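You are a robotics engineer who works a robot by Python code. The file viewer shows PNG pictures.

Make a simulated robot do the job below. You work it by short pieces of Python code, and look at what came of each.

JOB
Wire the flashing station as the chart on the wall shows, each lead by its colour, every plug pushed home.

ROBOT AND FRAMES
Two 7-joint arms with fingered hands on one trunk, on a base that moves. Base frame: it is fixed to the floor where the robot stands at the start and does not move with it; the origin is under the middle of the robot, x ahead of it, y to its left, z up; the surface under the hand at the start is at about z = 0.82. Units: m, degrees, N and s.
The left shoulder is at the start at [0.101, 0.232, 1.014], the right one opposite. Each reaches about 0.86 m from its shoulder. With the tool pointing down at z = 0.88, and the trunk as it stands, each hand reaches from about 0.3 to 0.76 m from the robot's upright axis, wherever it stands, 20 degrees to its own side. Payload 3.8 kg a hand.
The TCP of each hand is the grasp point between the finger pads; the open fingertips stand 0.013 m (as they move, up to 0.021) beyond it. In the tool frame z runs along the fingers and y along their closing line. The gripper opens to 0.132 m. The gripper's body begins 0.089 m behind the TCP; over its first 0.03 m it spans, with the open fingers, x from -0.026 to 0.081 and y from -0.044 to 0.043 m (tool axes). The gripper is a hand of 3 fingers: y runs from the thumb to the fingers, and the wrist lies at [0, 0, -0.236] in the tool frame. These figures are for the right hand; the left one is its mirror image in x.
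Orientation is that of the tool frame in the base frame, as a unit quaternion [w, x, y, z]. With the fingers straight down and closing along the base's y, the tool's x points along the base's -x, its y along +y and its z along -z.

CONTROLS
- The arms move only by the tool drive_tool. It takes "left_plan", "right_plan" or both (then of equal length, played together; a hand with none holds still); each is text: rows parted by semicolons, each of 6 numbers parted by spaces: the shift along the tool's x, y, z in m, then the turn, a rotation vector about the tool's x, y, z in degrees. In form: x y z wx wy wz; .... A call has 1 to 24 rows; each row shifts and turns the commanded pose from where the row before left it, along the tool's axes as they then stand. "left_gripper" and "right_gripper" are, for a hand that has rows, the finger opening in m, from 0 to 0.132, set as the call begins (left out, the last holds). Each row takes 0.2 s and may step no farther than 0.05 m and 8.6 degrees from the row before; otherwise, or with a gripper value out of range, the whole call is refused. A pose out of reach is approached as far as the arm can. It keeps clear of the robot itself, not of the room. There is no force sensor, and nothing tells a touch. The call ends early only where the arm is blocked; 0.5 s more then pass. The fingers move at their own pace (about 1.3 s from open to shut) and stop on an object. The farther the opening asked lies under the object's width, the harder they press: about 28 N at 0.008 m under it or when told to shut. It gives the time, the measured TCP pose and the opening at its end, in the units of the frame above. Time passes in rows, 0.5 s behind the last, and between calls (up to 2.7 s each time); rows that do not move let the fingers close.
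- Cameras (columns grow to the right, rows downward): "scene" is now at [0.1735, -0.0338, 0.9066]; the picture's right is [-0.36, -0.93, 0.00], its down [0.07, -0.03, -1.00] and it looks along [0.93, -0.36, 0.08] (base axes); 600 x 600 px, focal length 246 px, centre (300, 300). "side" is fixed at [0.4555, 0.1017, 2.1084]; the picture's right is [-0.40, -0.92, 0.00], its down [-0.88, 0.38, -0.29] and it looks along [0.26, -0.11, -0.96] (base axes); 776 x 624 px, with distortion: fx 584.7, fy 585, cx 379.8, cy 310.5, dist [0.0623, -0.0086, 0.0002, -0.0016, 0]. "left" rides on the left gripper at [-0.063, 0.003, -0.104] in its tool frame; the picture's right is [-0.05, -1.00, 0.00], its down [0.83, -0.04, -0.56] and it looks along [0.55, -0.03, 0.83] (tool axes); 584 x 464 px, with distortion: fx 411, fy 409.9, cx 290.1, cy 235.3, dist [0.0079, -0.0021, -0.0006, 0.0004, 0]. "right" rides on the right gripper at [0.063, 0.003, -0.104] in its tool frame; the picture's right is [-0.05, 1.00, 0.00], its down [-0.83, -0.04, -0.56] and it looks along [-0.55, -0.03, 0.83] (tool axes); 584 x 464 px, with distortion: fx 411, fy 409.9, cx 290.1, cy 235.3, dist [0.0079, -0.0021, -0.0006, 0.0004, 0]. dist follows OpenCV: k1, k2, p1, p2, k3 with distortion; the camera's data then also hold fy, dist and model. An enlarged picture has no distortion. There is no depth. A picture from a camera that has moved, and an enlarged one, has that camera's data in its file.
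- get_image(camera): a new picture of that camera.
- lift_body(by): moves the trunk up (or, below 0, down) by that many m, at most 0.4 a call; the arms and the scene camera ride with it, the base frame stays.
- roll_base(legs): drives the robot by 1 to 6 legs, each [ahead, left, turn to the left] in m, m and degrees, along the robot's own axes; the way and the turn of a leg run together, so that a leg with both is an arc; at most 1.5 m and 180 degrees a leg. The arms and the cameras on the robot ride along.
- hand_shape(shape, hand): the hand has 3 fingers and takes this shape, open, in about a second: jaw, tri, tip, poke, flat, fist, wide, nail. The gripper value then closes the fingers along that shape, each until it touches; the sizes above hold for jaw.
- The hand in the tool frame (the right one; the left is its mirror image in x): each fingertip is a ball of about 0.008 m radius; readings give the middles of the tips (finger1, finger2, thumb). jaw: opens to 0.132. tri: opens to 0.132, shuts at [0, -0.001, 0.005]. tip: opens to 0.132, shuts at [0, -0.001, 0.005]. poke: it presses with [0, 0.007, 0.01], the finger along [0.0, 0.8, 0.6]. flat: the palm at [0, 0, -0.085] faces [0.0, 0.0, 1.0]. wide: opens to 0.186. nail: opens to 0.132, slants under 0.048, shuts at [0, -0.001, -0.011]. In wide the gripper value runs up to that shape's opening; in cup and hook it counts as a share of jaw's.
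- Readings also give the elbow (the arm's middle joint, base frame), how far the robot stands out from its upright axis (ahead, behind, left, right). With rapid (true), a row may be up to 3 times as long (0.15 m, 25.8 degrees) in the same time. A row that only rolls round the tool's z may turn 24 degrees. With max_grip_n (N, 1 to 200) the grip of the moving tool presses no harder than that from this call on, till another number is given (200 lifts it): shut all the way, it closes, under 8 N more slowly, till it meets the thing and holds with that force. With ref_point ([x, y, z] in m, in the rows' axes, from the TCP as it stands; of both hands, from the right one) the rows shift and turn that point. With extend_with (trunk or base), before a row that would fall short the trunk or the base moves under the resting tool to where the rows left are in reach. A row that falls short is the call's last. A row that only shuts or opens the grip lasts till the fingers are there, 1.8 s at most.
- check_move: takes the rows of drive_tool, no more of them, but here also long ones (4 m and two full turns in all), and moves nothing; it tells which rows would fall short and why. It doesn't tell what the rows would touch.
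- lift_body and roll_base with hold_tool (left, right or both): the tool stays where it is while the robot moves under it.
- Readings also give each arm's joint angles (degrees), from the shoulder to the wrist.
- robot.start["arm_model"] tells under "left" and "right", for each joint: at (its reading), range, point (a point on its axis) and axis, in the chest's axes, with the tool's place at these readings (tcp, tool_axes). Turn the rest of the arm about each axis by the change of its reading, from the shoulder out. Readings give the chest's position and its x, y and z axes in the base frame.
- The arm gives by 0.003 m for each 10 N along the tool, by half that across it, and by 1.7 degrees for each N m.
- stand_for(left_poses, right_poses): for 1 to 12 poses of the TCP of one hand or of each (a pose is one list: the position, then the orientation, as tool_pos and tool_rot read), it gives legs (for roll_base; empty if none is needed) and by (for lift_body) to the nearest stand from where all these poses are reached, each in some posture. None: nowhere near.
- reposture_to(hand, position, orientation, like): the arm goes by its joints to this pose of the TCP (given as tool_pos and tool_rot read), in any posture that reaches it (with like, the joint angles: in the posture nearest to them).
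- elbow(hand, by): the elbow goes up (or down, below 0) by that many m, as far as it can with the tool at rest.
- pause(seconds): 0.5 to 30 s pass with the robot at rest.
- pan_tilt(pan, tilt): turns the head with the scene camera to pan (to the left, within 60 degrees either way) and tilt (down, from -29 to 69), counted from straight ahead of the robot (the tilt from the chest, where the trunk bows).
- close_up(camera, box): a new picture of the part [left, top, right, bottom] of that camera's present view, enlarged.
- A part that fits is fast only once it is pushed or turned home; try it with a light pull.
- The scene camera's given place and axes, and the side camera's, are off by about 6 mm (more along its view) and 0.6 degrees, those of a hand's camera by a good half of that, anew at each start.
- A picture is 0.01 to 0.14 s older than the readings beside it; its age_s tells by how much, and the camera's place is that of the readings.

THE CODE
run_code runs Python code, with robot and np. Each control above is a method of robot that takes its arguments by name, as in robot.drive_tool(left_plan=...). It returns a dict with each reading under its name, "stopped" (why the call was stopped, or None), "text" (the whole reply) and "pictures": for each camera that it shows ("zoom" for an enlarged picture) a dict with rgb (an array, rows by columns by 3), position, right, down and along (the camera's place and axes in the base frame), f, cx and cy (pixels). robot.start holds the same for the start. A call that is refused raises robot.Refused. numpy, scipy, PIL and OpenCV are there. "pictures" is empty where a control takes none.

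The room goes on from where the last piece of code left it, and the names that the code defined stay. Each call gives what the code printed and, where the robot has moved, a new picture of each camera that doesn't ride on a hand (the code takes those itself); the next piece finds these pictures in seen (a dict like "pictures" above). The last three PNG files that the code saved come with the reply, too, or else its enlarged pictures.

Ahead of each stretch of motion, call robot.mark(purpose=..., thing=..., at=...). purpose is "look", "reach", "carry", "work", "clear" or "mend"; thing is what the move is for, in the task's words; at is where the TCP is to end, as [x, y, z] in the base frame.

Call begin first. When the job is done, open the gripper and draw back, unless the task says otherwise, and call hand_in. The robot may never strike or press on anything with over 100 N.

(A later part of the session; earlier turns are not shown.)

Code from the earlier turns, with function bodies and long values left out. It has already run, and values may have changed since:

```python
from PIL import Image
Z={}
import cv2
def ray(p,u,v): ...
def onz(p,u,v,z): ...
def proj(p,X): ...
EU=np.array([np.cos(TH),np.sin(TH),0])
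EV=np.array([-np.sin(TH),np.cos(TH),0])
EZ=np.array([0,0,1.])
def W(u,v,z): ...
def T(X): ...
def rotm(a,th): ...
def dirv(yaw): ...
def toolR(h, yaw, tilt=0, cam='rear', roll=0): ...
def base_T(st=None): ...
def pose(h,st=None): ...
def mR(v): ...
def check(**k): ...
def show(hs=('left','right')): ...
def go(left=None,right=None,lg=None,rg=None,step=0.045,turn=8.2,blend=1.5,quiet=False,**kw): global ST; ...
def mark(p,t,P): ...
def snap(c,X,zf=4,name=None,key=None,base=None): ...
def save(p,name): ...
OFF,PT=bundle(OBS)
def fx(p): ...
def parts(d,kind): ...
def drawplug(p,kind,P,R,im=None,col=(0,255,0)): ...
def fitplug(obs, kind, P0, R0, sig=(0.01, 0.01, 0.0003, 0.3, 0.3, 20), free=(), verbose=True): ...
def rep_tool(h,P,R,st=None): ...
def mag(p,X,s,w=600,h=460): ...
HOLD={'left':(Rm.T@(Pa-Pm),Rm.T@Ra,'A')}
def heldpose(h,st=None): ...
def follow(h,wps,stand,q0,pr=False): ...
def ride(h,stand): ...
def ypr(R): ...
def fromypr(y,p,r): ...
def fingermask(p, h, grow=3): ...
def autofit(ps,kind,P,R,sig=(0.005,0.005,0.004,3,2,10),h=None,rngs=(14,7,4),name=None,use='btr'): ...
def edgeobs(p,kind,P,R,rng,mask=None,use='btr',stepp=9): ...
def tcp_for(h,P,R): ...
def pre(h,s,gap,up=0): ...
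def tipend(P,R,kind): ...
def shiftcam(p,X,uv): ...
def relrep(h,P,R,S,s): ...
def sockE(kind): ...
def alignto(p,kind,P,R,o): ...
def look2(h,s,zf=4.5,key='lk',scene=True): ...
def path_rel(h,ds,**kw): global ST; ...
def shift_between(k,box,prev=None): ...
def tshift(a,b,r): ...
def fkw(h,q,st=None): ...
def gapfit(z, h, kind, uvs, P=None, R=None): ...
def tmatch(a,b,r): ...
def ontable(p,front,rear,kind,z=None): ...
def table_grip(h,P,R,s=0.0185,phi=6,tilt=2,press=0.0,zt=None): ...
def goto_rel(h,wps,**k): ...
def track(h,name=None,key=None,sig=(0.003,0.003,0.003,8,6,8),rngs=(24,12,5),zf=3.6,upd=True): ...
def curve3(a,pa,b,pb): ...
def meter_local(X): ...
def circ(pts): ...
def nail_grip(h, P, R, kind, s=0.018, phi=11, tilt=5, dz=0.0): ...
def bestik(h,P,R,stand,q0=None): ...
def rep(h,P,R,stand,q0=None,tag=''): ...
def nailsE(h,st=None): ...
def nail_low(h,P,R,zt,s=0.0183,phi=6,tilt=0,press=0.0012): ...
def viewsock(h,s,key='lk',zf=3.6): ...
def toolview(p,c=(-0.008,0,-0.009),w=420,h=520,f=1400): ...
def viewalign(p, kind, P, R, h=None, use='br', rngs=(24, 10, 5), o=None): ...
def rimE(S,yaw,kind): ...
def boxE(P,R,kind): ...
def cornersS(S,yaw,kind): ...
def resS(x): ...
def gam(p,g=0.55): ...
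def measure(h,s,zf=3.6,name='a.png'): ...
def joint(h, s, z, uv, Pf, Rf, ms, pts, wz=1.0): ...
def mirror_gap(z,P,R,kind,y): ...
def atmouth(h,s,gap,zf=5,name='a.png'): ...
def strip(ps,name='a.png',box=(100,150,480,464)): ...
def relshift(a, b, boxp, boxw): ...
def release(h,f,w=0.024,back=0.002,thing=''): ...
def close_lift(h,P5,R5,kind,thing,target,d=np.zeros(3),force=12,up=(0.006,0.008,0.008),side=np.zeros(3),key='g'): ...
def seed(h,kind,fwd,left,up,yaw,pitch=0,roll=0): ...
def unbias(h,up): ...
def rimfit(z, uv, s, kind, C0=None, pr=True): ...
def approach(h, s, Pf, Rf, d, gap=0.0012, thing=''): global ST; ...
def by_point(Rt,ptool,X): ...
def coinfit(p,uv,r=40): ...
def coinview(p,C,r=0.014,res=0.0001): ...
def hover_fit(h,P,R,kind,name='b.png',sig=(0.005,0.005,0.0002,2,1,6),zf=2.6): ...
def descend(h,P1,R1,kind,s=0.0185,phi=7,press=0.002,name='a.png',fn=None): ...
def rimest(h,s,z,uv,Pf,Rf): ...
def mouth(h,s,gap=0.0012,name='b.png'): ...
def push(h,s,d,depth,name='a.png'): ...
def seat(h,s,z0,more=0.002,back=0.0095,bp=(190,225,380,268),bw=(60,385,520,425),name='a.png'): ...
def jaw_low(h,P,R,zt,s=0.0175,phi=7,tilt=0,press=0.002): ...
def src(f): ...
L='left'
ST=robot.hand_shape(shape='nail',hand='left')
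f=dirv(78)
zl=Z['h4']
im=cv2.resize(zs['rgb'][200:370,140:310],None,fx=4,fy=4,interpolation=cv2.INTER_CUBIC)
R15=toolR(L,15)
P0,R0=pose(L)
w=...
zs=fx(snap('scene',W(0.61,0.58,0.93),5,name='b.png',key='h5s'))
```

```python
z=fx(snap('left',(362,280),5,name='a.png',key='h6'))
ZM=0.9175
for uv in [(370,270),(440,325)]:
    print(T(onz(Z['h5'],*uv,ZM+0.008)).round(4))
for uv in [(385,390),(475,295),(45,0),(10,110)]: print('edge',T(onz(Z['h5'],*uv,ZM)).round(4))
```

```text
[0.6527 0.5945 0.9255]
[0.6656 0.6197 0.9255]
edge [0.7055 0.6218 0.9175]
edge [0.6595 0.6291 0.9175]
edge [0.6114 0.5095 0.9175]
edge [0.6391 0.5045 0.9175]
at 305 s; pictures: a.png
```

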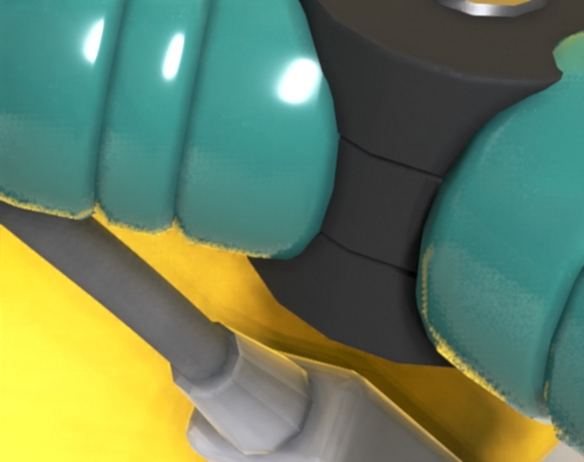

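```python
z=fx(snap('left',W(0.657,0.603,0.926),5,key='h6'))
best=None
for ro in (-50,-20,20,50):
    P,R=autofit(z,'C',W(0.664,0.617,0.9245),fromypr(62,15,ro),h=L,sig=(0.005,0.005,0.002,25,8,10),rngs=(30,14,7,4),name='a%d.png'%ro); print(T(P).round(4),ypr(R).round())
save(z,'a.png')
Image.fromarray(np.vstack([np.hstack([np.array(Image.open('a%d.png'%r)) for r in rr]) for rr in ((-50,-20),(20,50))])).save('b.png')
```

```text
Traceback (most recent call last):
  File "code192", line 4, in <module>
    P,R=autofit(z,'C',W(0.664,0.617,0.9245),fromypr(62,15,ro),h=L,sig=(0.005,0.005,0.002,25,8,10),rngs=(30,14,7,4),name='a%d.png'%ro); print(T(P).round(4),ypr(R).round())
        ~~~~~~~^^^^^^^^^^^^^^^^^^^^^^^^^^^^^^^^^^^^^^^^^^^^^^^^^^^^^^^^^^^^^^^^^^^^^^^^^^^^^^^^^^^^^^^^^^^^^^^^^^^^^^^^^^^^^^^^^^^^^^
  File "code52", line 38, in autofit
    f=least_squares(res,x,x_scale=np.r_[[1e-3]*3,[1e-2]*3],max_nfev=30); x=f.x; P,R=P0+R0@x[:3],R0@mR(x[3:])
  File "code52", line 36, in res
    Pn,Rn=P0+R0@x[:3],R0@mR(x[3:]); r=np.concatenate([hulldist(p,M[k],Pn,Rn,uv) for p,o in obs for k,uv in o.items()])
                                      ~~~~~~~~~~~~~~^^^^^^^^^^^^^^^^^^^^^^^^^^^^^^^^^^^^^^^^^^^^^^^^^^^^^^^^^^^^^^^^^^
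ValueError: need at least one array to concatenate
at 305 s; pictures: 1049_zoom.png
```

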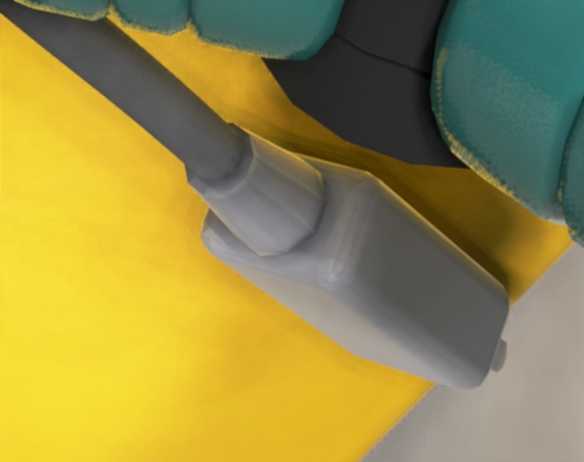

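```python
z=Z['h6']
obs=[(z,{'b':[(372,174),(440,232),(507,288),(507,320),(494,362),(480,387),(455,387),(400,368),(345,347),(275,300),(208,250),(203,230),(340,166)],'r':[(232,124),(189,178),(270,143),(215,212)]})]
ims=[]
for ro in (-60,0,60):
    P,R,_=fitplug(obs,'C',W(0.664,0.617,0.9245),fromypr(62,15,ro),sig=(0.01,0.01,0.01,40,20,20)); print(T(P).round(4),ypr(R).round()); ims.append(drawplug(z,'C',P,R))
Image.fromarray(np.hstack(ims)).save('a.png')
```

```text
fit dx [17.45  2.04 -4.64] [-33.4 -24.3 -31.8] sd [1.53 0.5  0.97] [2.8 1.4 2.3] {} res px [  5.3  -2.6   0.4   0.9  -3.5   3.7 -14.3 -13.9   1.1   3.6   1.9  -0.8  -6.8   0.6  -6.5   3.4   2.3]
[0.6741 0.6295 0.916 ] [ 79. -21. -96.]
fit dx [ 6.42 -1.58 -2.03] [42.9 -3.  -5.8] sd [1.76 0.66 0.8 ] [1.  0.8 1. ] {} res px [ 0.  -0.8 -0.3 -0.1  1.5 -0.9  0.1 -0.9 -0.5  1.8 -0.1 -0.6 -1.   0.9 -0.4  2.6  2.9]
[0.6681 0.6213 0.9209] [55. 14. 41.]
fit dx [-6.28  5.93 -2.02] [ 4.5 -2.6 -2.3] sd [2.78 1.38 0.19] [1.2 0.6 5.4] {} res px [  8.1   0.3  -1.1 -14.3   0.8   4.8 -11.4  -0.8   8.5   2.6  11.7   0.4  -3.3   0.5 -20.8  -0.3 -10.7]
[0.6575 0.6148 0.9301] [59. 16. 64.]
at 305 s; pictures: a.png
```

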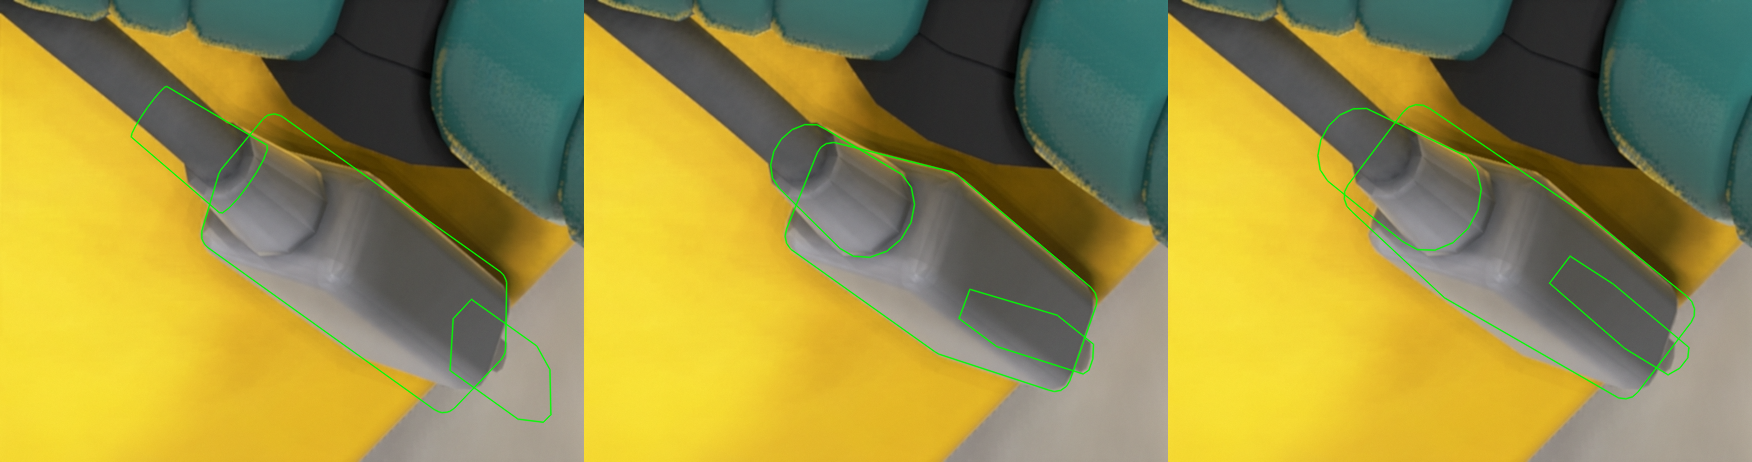

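```python
P0,R0=pose(L)
Rn=rotm(dirv(55),np.radians(-12))@R0
goto_rel(L,[(P0-0.016*EU-0.001*EV-0.0075*EZ,Rn,0.006)],blend=0.4)
z=fx(snap('left',(290,280),1.5,name='a.png',key='h5'))
z=fx(snap('left',W(0.643,0.604,0.923),4.5,key='h6',name='b.png'))
zs=fx(snap('scene',W(0.58,0.58,0.93),4,name='c.png',key='h5s'))
```

```text
rows 4 clock 306.5
left [0.6048 0.5623 0.9239] err [ 1.1 -0.4 -1. ] mm 0.2 deg w 0.0 q [85.4, 88.9, -55.0, 99.4, -78.7, 81.0, 117.0] elb [0.269 0.621 1.142] tips [[-0.0124, 0.0038, -0.0095], [0.012, 0.0034, -0.0111], [0.0, -0.0079, -0.0122]]
at 306 s; pictures: scene, side, a.png, b.png, c.png
```

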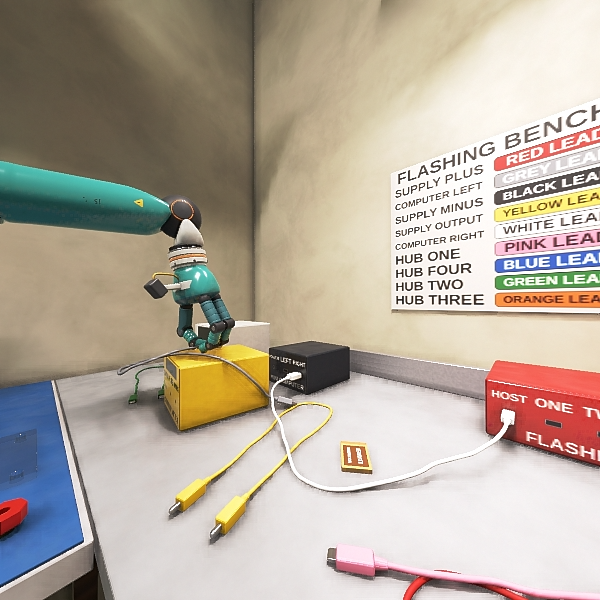

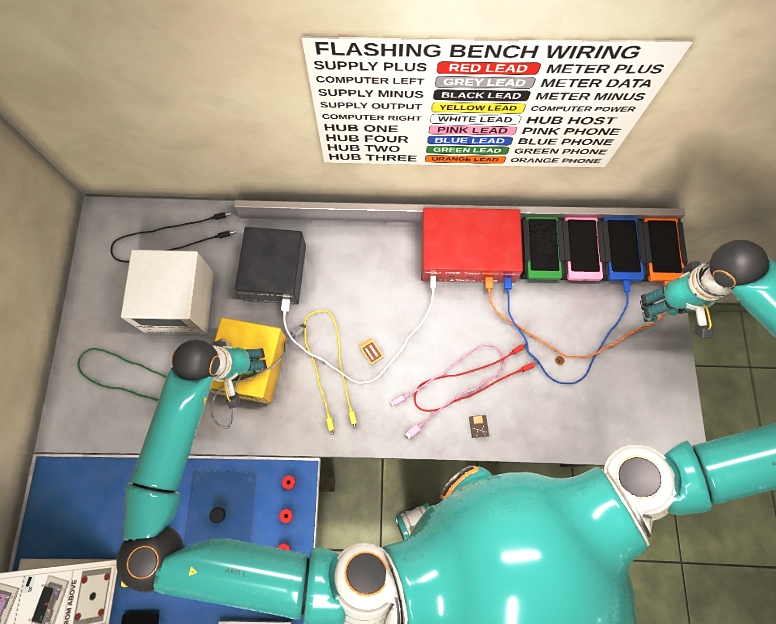

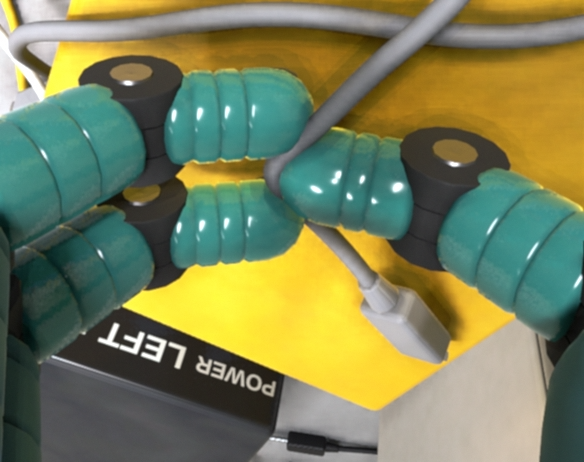

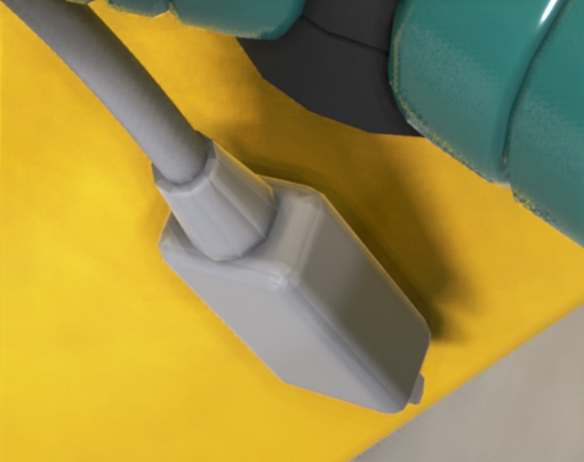

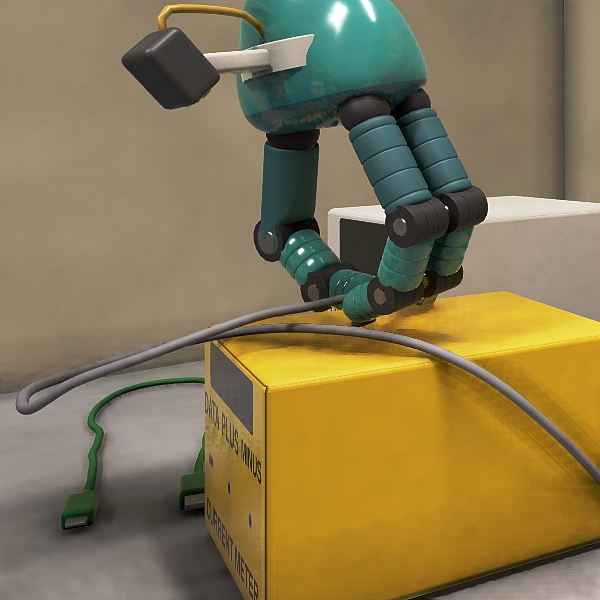

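```python
z=Z['h6']
obs=[(z,{'b':[(322,195),(375,265),(429,332),(422,365),(403,410),(385,412),(335,396),(285,379),(225,318),(164,256),(160,238),(295,182)],'r':[(212,140),(154,180),(250,165),(185,230)]})]
P,R,_=fitplug(obs,'C',W(0.655,0.617,0.9225),fromypr(52,8,28),sig=(0.01,0.01,0.003,20,10,10)); print(T(P).round(4),ypr(R).round()); save(drawplug(z,'C',P,R),'a.png')
```

```text
fit dx [ 5.11 -4.16 -0.13] [-0.8 -2.7 -1.9] sd [1.55 0.89 0.34] [1.  0.6 1.1] {} res px [ 0.5 -3.8 -3.6  0.5  0.9 -0.5 -0.3 -0.4 -0.4  0.2 -1.4  0.3  0.8  1.2  7.1  4.9]
[0.6608 0.6185 0.9197] [49.  6. 27.]
at 306 s; pictures: a.png
```

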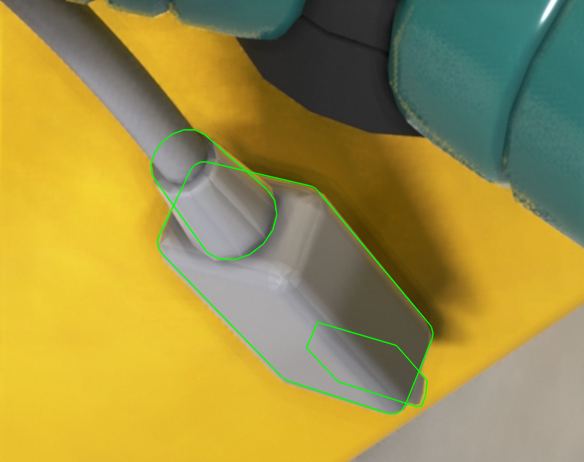

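```python
mark('clear','grey lead, small plug',pose(L)[0])
path_rel(L,[np.zeros(3)],left_gripper=0.009); show((L,))
z=fx(snap('left',(290,280),1.5,name='a.png',key='h5'))
zs=fx(snap('scene',W(0.58,0.58,0.93),4,name='c.png',key='h5s'))
```

```text
left [0.6049 0.5626 0.924 ] err [ 1.2 -0.2 -0.9] mm 0.2 deg w 0.0103 q [85.5, 88.8, -55.0, 99.3, -78.7, 81.1, 117.0] elb [0.268 0.621 1.142] tips [[-0.0114, 0.0128, -0.0113], [0.0116, 0.0133, -0.0115], [0.0001, -0.0141, -0.0117]]
at 308 s; pictures: scene, side, a.png, c.png
```

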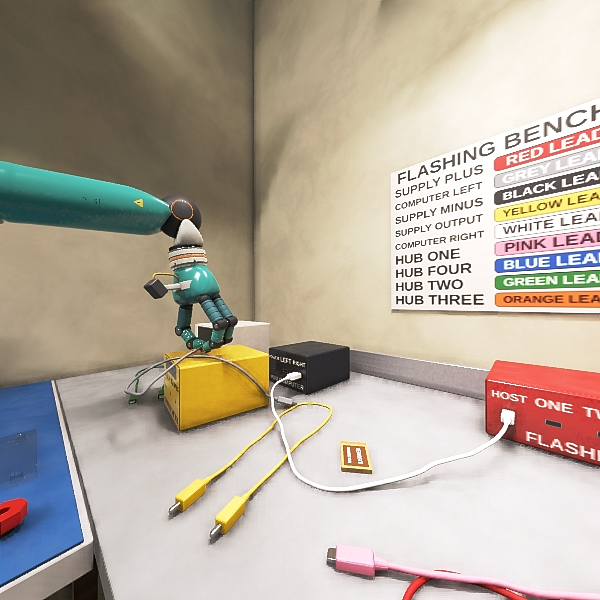

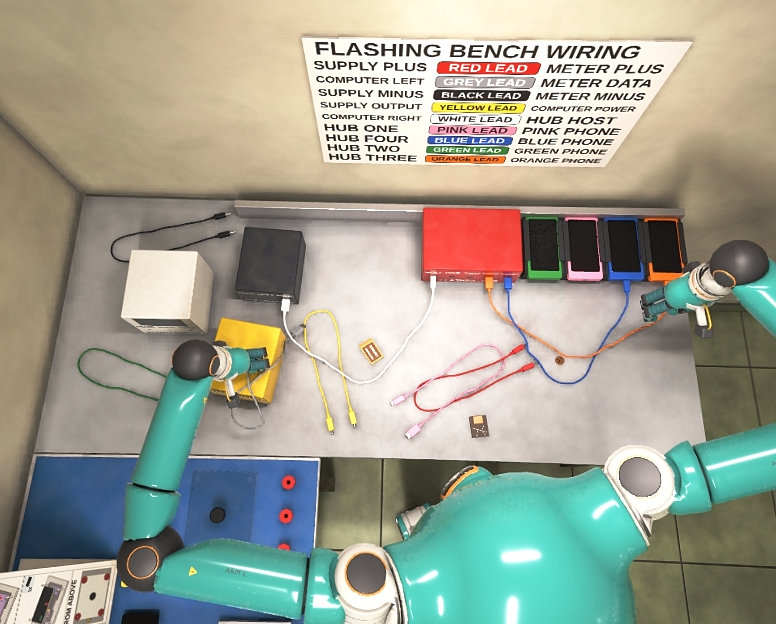

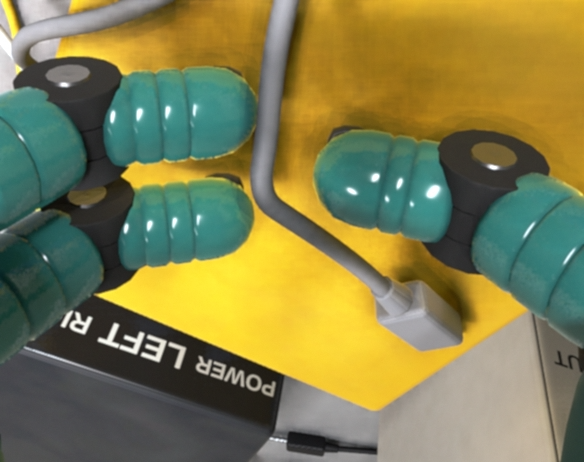

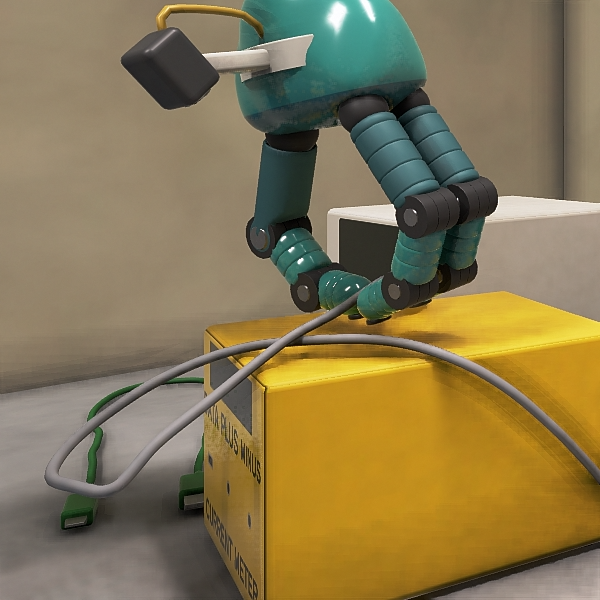

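```python
z=fx(snap('left',W(0.650,0.61,0.923),4.5,key='h6',name='b.png'))
```

```text
at 308 s; pictures: b.png
```

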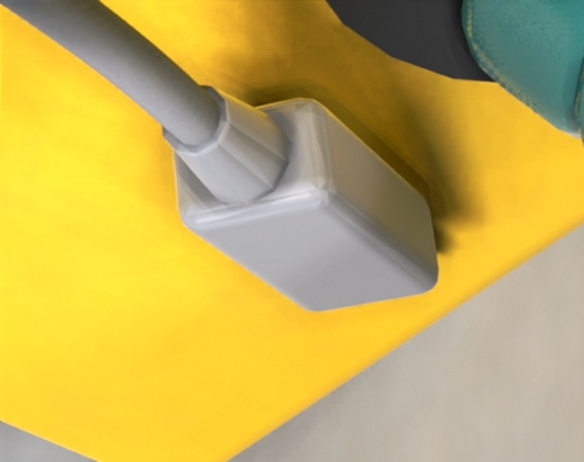

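```python
z=Z['h6']
obs=[(z,{'b':[(318,101),(375,153),(429,205),(435,245),(438,283),(425,291),(370,302),(318,310),(245,268),(184,224),(177,185),(280,101)],'r':[(212,87),(163,130),(250,103),(195,170)]})]
P,R,_=fitplug(obs,'C',W(0.655,0.617,0.9225),fromypr(52,18,0),sig=(0.01,0.01,0.004,20,15,10)); print(T(P).round(4),ypr(R).round()); save(drawplug(z,'C',P,R),'a.png')
Pgc,Rgc=P,R
```

```text
fit dx [ 4.38  1.02 -3.16] [ 1.5 -2.  -2.5] sd [1.21 0.43 0.38] [1.1 0.5 0.5] {} res px [-0.7 -1.3  0.2  0.4  0.3 -1.   0.4 -0.6  0.6 -0.  -0.3 -0.5  0.4  0.   5.7  0.8]
[0.6562 0.6201 0.9181] [49. 16.  1.]
at 308 s; pictures: a.png
```

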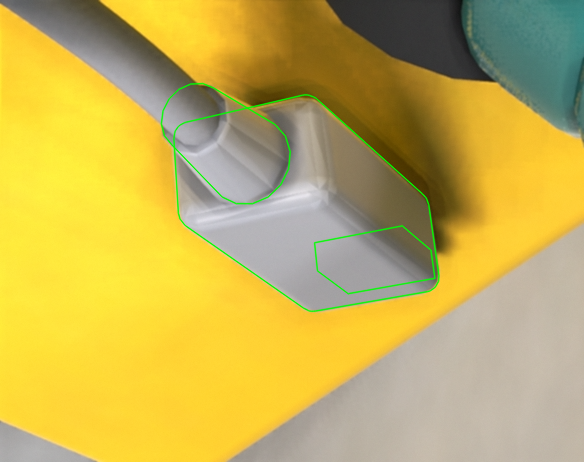

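```python
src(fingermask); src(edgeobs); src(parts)
c0=np.array(Z['h6']['position']); Pgc=c0+(Pgc-c0)*(0.921-c0[2])/(Pgc[2]-c0[2]); print(T(Pgc))
yw=49; Pg=Pgc-0.0183*dirv(yw); Pg[2]=0.9160; Rg=toolR(L,yw-7,-8)
mark('reach','grey lead, small plug',Pg)
goto_rel(L,[(W(0.620,0.580,0.934),toolR(L,28,-3),0.015),(Pg+0.018*EZ,Rg,0.012)],blend=0.6,lg=0.021)
z=fx(snap('left',(290,285),2.5,name='a.png',key='h5'))
zs=fx(snap('scene',W(0.63,0.60,0.93),6,name='c.png',key='h5s'))
```

```text
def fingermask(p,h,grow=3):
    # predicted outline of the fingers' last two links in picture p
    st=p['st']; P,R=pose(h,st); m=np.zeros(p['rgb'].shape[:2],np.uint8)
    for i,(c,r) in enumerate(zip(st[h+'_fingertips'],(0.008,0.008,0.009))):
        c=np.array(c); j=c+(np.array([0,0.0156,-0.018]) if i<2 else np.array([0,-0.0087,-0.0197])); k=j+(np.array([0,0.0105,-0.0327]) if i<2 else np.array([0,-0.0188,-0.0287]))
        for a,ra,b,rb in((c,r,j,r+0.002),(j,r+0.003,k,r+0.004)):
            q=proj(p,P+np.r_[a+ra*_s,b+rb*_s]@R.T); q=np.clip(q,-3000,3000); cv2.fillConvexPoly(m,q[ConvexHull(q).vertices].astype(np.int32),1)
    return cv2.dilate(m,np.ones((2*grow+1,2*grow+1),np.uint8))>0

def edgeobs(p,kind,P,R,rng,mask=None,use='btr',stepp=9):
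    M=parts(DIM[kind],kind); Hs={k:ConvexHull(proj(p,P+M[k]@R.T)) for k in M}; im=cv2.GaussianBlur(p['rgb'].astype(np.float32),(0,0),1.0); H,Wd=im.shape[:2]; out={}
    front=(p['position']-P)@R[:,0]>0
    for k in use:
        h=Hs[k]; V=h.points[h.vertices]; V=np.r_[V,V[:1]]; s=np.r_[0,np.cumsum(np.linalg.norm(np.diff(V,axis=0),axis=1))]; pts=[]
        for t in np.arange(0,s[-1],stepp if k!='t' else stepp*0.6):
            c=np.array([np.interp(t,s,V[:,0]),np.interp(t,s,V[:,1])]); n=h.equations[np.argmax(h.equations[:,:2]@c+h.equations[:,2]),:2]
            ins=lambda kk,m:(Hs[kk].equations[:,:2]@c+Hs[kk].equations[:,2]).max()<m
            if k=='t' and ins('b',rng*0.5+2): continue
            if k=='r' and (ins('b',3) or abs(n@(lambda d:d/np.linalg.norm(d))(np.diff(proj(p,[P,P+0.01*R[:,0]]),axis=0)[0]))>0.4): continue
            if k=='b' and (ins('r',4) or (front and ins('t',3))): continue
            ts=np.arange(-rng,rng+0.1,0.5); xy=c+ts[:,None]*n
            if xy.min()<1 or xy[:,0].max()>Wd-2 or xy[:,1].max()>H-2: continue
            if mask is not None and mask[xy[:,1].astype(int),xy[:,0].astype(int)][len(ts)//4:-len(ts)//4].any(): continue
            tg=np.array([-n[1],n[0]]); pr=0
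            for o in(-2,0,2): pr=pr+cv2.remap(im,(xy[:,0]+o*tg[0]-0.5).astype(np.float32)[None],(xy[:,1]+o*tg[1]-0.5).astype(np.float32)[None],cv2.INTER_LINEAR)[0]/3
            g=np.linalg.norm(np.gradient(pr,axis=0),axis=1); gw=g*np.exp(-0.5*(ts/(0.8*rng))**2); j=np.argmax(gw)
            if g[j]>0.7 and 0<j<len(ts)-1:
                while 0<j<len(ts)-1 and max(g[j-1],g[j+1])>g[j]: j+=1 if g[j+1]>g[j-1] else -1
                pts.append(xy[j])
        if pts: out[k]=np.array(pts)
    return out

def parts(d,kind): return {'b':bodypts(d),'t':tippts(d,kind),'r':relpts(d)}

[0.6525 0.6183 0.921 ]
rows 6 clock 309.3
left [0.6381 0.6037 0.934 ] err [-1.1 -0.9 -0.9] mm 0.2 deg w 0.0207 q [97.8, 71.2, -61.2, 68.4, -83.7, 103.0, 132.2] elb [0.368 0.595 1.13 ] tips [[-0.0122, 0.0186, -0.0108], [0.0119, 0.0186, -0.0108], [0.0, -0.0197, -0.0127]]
at 309 s; pictures: scene, side, a.png, c.png
```

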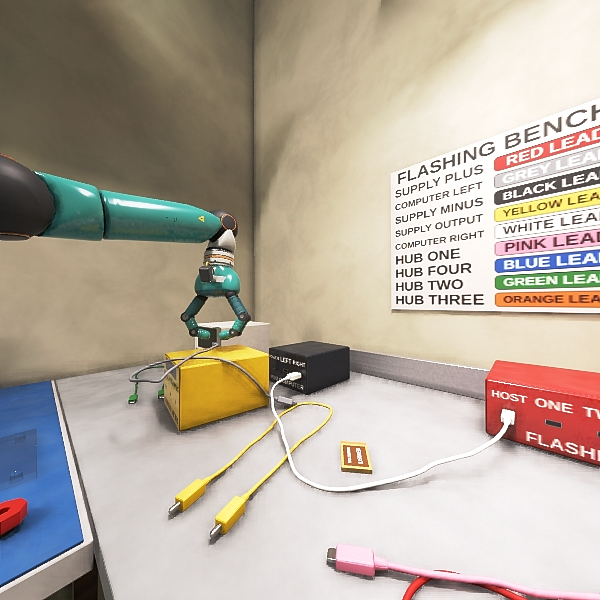

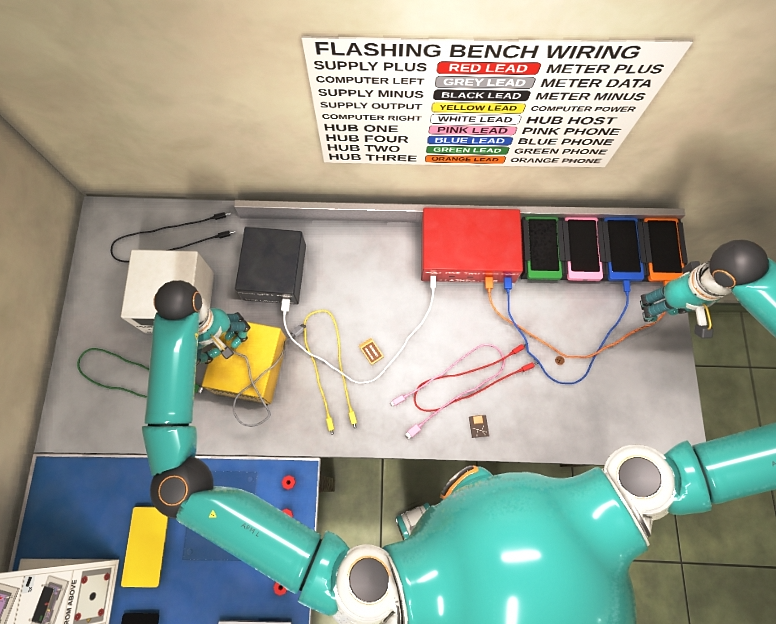

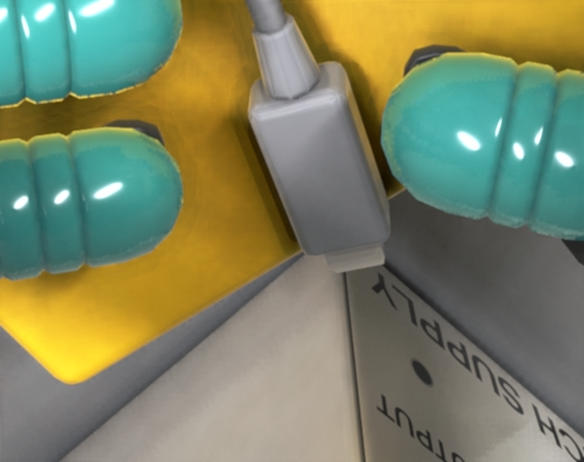

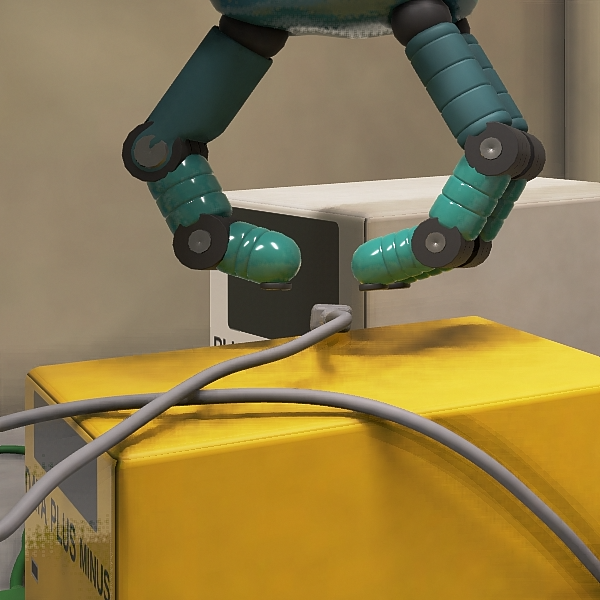

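```python
z=Z['h5']; zs=Z['h5s']
obs=[(z,{'b':[(342,66),(365,135),(388,208),(391,237),(382,245),(345,251),(308,254),(280,195),(249,122),(250,95),(325,62)],'t':[(385,262),(360,268),(335,272),(328,262)],'r':[(254,35),(293,20),(262,80),(312,62)]})]
P,R,_=fitplug(obs,'C',W(0.652,0.622,0.923),fromypr(55,8,10),sig=(0.01,0.01,0.006,20,15,10)); print(T(P).round(4),ypr(R).round()); save(drawplug(z,'C',P,R),'a.png')
m=mag(zs,P-0.013*R[:,0],4); save(drawplug(m,'C',P,R),'b.png'); save(m,'c.png'); rep_tool(L,P,R)
for uv in [(72,383),(300,253),(400,190)]: print('edge',T(onz(z,*uv,0.9165)).round(4))
```

```text
fit dx [ 8.75  3.86 -0.18] [-9.8  1.4  7.1] sd [0.94 0.27 1.01] [2.6 1.6 0.5] {} res px [-0.3 -1.1 -1.1  0.1  3.5  0.3 -3.  -0.4  0.7 -0.5  1.8  0.6 -0.6  0.2 -0.3 -1.3  0.9  2.6 -0. ]
[0.6539 0.6314 0.9223] [62.  9.  1.]
in hand: front face fwd/left/up mm [31.47 10.13 -7.45] yaw/pitch(down+)/roll [20.3  1.3 -1.4]
edge [0.7075 0.6232 0.9165]
edge [0.664  0.6318 0.9165]
edge [0.6459 0.6345 0.9165]
at 309 s; pictures: a.png, b.png, c.png
```

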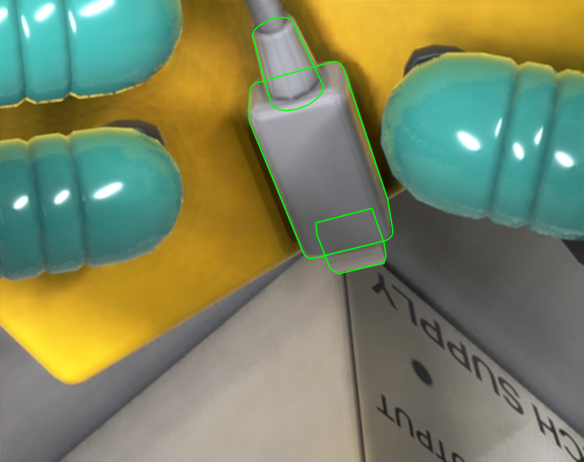

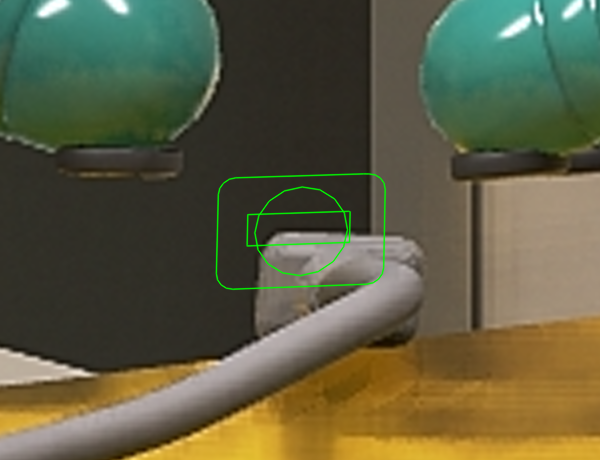

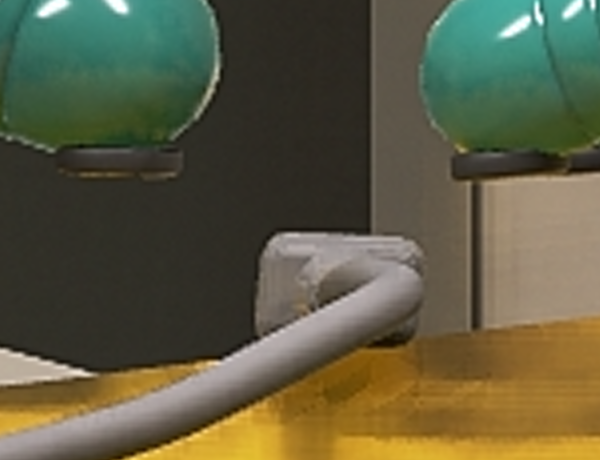

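```python
Pgc,Rgc=P,R
Pt,Rt=pose(L); print(proj(zs,Pt+np.array(ST['left_fingertips'])@Rt.T).round())
yw=62; Pg=Pgc-0.0186*dirv(yw); Pg[2]=0.9160; Rg=toolR(L,yw-7,-8)
goto_rel(L,[(Pg+0.012*EZ,Rg,0.008),(Pg,Rg,0.005)],blend=0.4,lg=0.019)
z=fx(snap('left',(290,265),2.5,key='dn'))
P5,R5=autofit(z,'C',Pgc,Rgc,h=None,sig=(0.004,0.004,0.002,4,3,5),rngs=(24,12,7,4),name='a.png'); rep_tool(L,P5,R5); print(T(P5).round(4),ypr(R5).round(1))
zs=fx(snap('scene',W(0.64,0.61,0.925),6,key='h5s')); save(mag(zs,P5-0.013*R5[:,0],3),'b.png')
```

```text
[[364. 249.]
 [388. 249.]
 [260. 244.]]
rows 5 clock 310.7
left [0.6459 0.6175 0.9159] err [-0.4  1.6 -1. ] mm 0.3 deg w 0.0205 q [96.2, 70.2, -61.4, 64.5, -83.8, 100.3, 142.1] elb [0.37  0.596 1.125] tips [[-0.0122, 0.0174, -0.0115], [0.0124, 0.0175, -0.011], [-0.0001, -0.0192, -0.0119]]
auto dx [1.77 0.43 1.35] [ 3.7 -1.8  0. ] sd [0.49 0.07 0.55] [1.3 1.  0.2] n 97 in 81
in hand: front face fwd/left/up mm [16.61  2.02  9.93] yaw/pitch(down+)/roll [ 7.  -1.2  4. ]
[0.6544 0.6333 0.9234] [62.2  6.9  5. ]
at 311 s; pictures: scene, side, a.png, b.png
```

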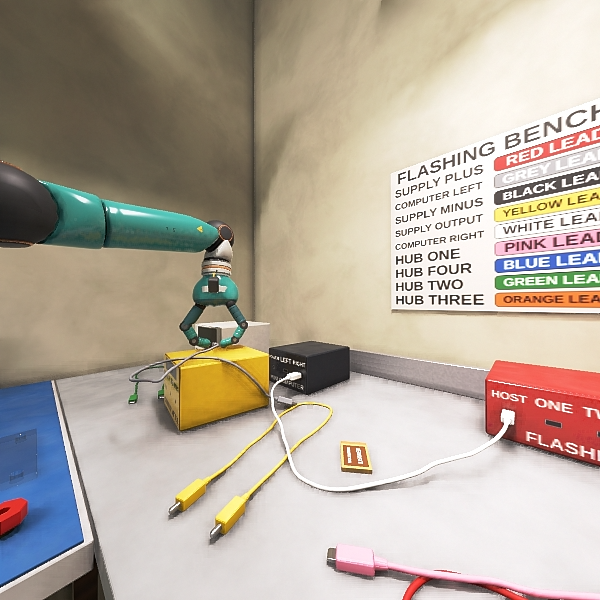

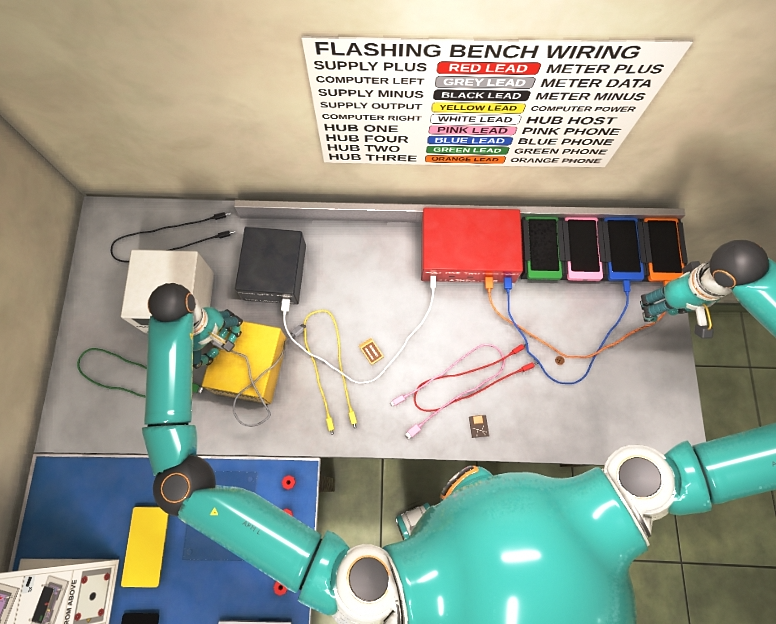

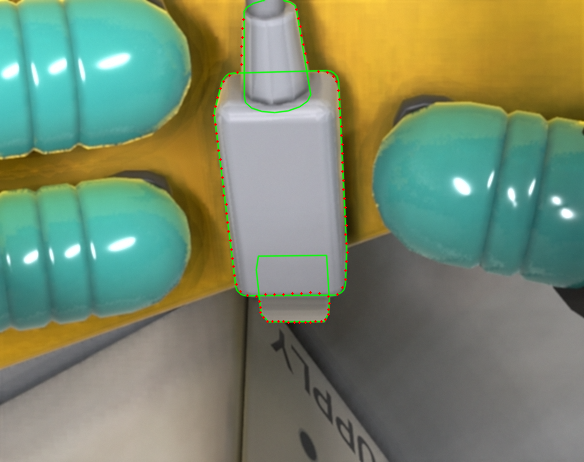

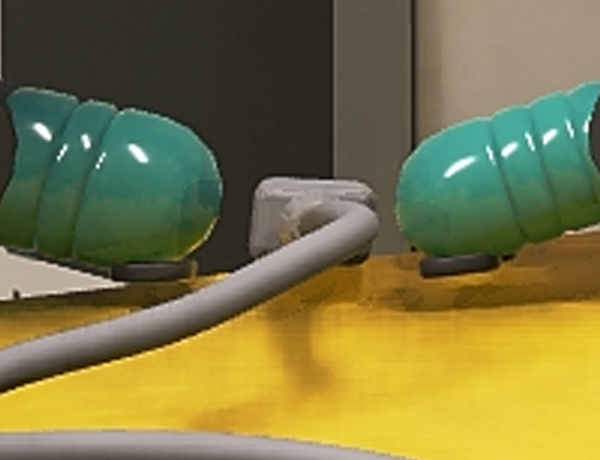

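```python
d=-0.0016*dirv(62)+0.0014*EZ
Pm,Rm=pose(L); HOLD[L]=(Rm.T@(P5-Pm-d),Rm.T@R5,'C')
path_rel(L,[d]); show((L,))
path_rel(L,[np.zeros(3)]*2,left_gripper=0.0,max_grip_n=12); show((L,))
mark('carry','grey lead, small plug',PT['mdata'])
path_rel(L,[0.006*EZ,0.008*EZ,0.010*EZ]); show((L,))
z=track(L,'a.png','gc',zf=2.8)
zs=fx(snap('scene',heldpose(L)[0],6,key='h5s')); save(mag(zs,heldpose(L)[0]-0.013*heldpose(L)[1][:,0],3),'b.png')
```

```text
left [0.646  0.6143 0.9176] err [ 0.5 -0.1 -0.7] mm 0.3 deg w 0.0205 q [96.3, 70.2, -61.3, 64.9, -83.7, 100.3, 142.4] elb [0.37  0.596 1.125] tips [[-0.0122, 0.0174, -0.0115], [0.0124, 0.0175, -0.011], [-0.0001, -0.0192, -0.0119]]
left [0.646  0.6144 0.9178] err [ 0.4 -0.  -0.5] mm 0.4 deg w 0.0089 q [96.3, 70.2, -61.3, 64.9, -83.7, 100.3, 142.3] elb [0.37  0.596 1.125] tips [[-0.0123, 0.0095, -0.0119], [0.0125, 0.0113, -0.012], [-0.0004, -0.0145, -0.0126]]
left [0.6448 0.6166 0.9431] err [-0.7  2.2  0.8] mm 0.3 deg w 0.0076 q [98.8, 70.6, -60.9, 64.1, -83.4, 103.2, 142.3] elb [0.373 0.594 1.136] tips [[-0.012, 0.0096, -0.0108], [0.0117, 0.0107, -0.0114], [-0.0004, -0.0145, -0.0126]]
auto dx [0.32 1.04 0.99] [1.5 2.7 0.7] sd [0.56 0.1  0.64] [1.4 0.8 0.2] n 63 in 53
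in hand: front face fwd/left/up mm [18.56  3.21  9.84] yaw/pitch(down+)/roll [7.9 1.4 5.5]
at 313 s; pictures: scene, side, a.png, b.png
```

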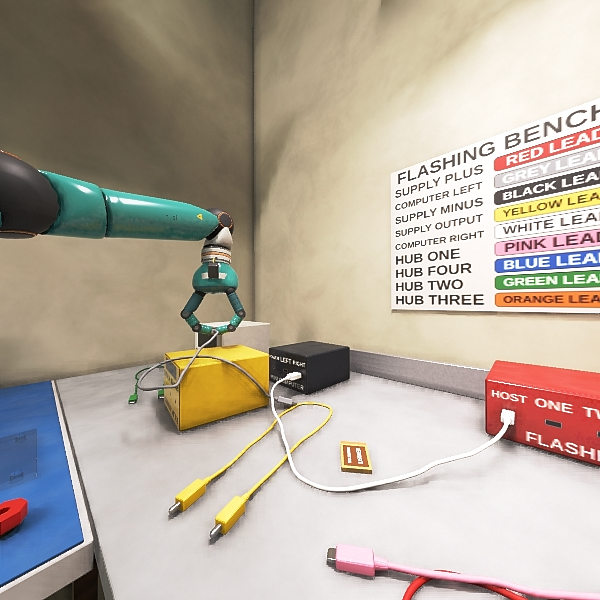

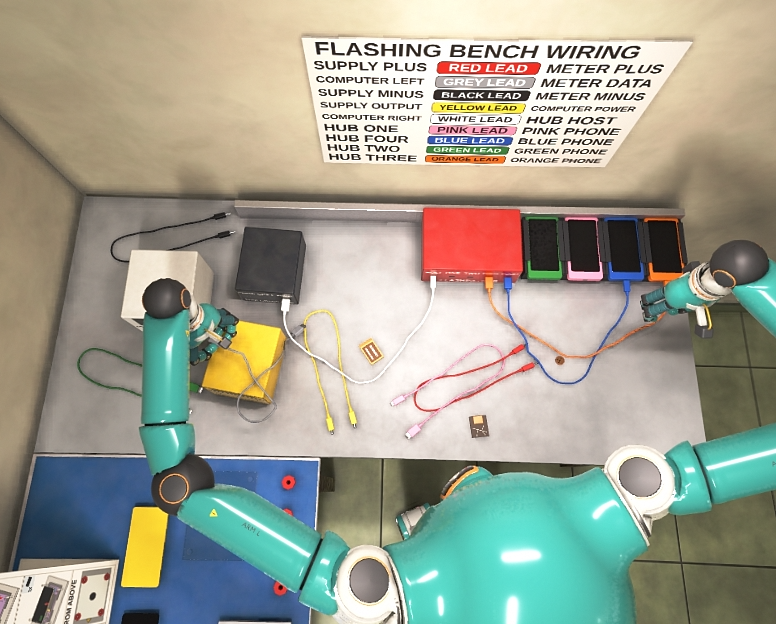

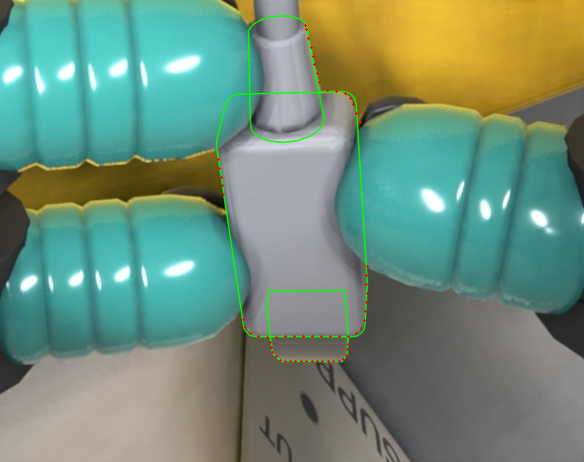

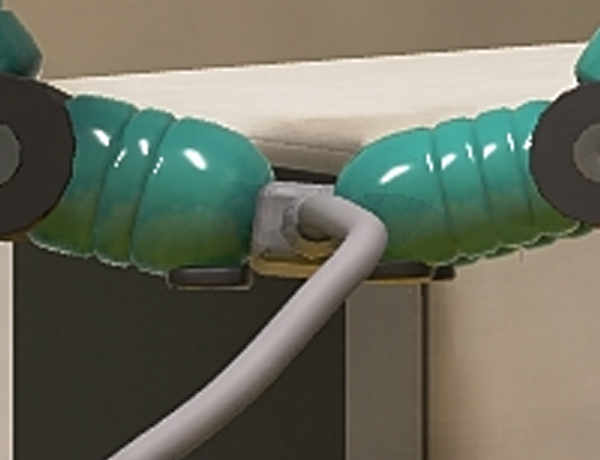

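```python
w1=[(W(0.615,0.585,1.04),toolR(L,45,5)),(W(0.565,0.515,1.16),toolR(L,25,30)),(W(0.525,0.46,1.29),toolR(L,5,55),0.035)]
w2=[(W(0.53,0.44,1.37),toolR(L,0,66),0.03),(W(0.60,0.42,1.45),toolR(L,-8,75),0.03),(W(0.78,0.34,1.45),toolR(L,-20,75),0.03)]
check(left=w1+w2)
b=base_T(); print(b)
o=follow(L,[pose(L)]+w1+w2,tuple(b),ST['left_joint angles'],pr=True)
```

```text
N 26 every row is in reach
left fingertips at the last pose, as now bent (base frame): [[0.834, -0.015, 1.442], [0.838, -0.02, 1.465], [0.852, 0.001, 1.454]]
[ 0.2345  0.0536 20.4   ]
[ 0.23  0.05 20.4 ] N 26 worst 0.0 0.0 at 2 qmin [101.  62. -67.  64. -89.  65. 105.] qmax [138. 107. -41. 122. -74. 102. 147.]
[[101.  71. -65.  64. -81. 102. 142.   0.   0.]
 [110.  83. -67.  87. -81. 101. 146.   0.   0.]
 [118.  94. -60. 110. -82.  99. 147.   0.   0.]
 [126. 102. -51. 121. -78.  94. 140.   0.   0.]
 [132. 107. -44. 121. -74.  86. 130.   0.   0.]
 [136. 101. -41. 114. -77.  84. 127.   0.   0.]
 [138.  90. -42. 102. -83.  78. 121.   0.   0.]
 [137.  79. -45.  94. -87.  72. 117.   0.   0.]
 [136.  67. -48.  81. -89.  67. 109.   0.   0.]]
at 313 s; pictures: scene, side
```

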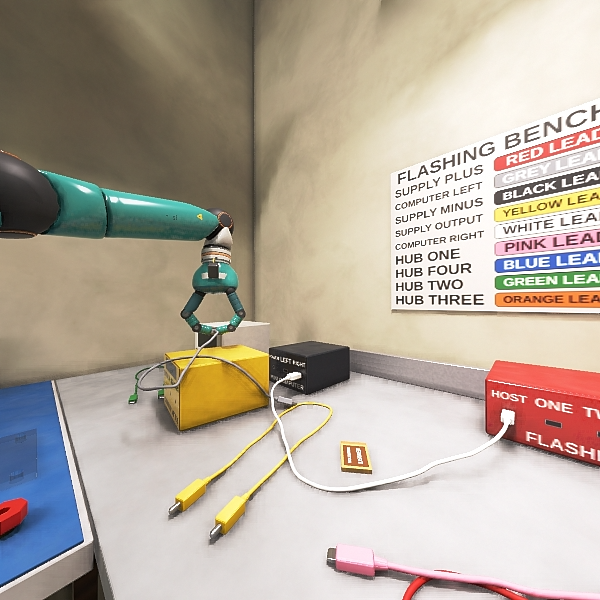

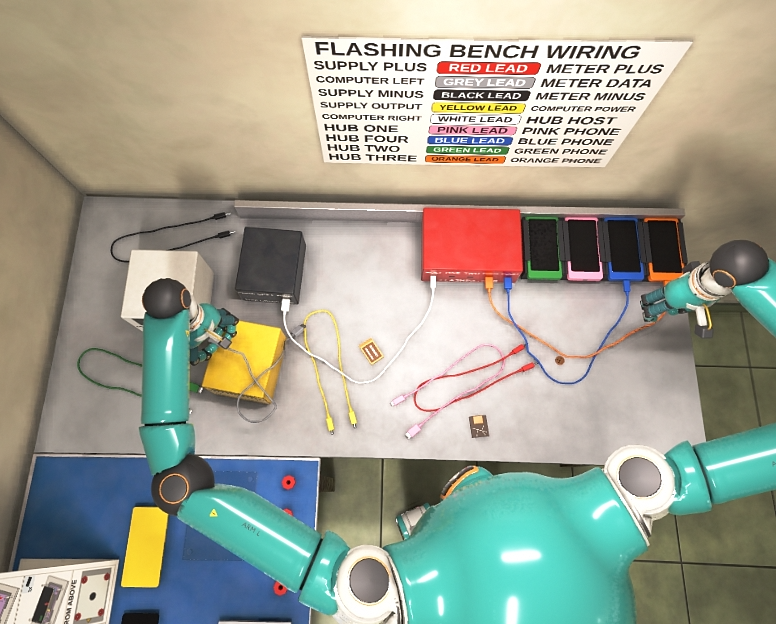

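```python
go(left=w1)
zs=fx(snap('scene',W(0.68,0.46,0.88),3.5,name='a.png'))
zz=snap('side',W(0.68,0.46,0.83),4,name='b.png')
```

```text
rows 12 clock 316.3
left [0.5248 0.4598 1.2902] err [-0.2 -0.2  0.2] mm 0.2 deg w 0.007 q [116.1, 106.6, -28.0, 121.3, -73.8, 87.4, 130.5] elb [0.171 0.603 1.227] tips [[-0.012, 0.0096, -0.0108], [0.0117, 0.0107, -0.0114], [-0.0004, -0.0143, -0.0117]]
at 317 s; pictures: scene, side, a.png, b.png
```

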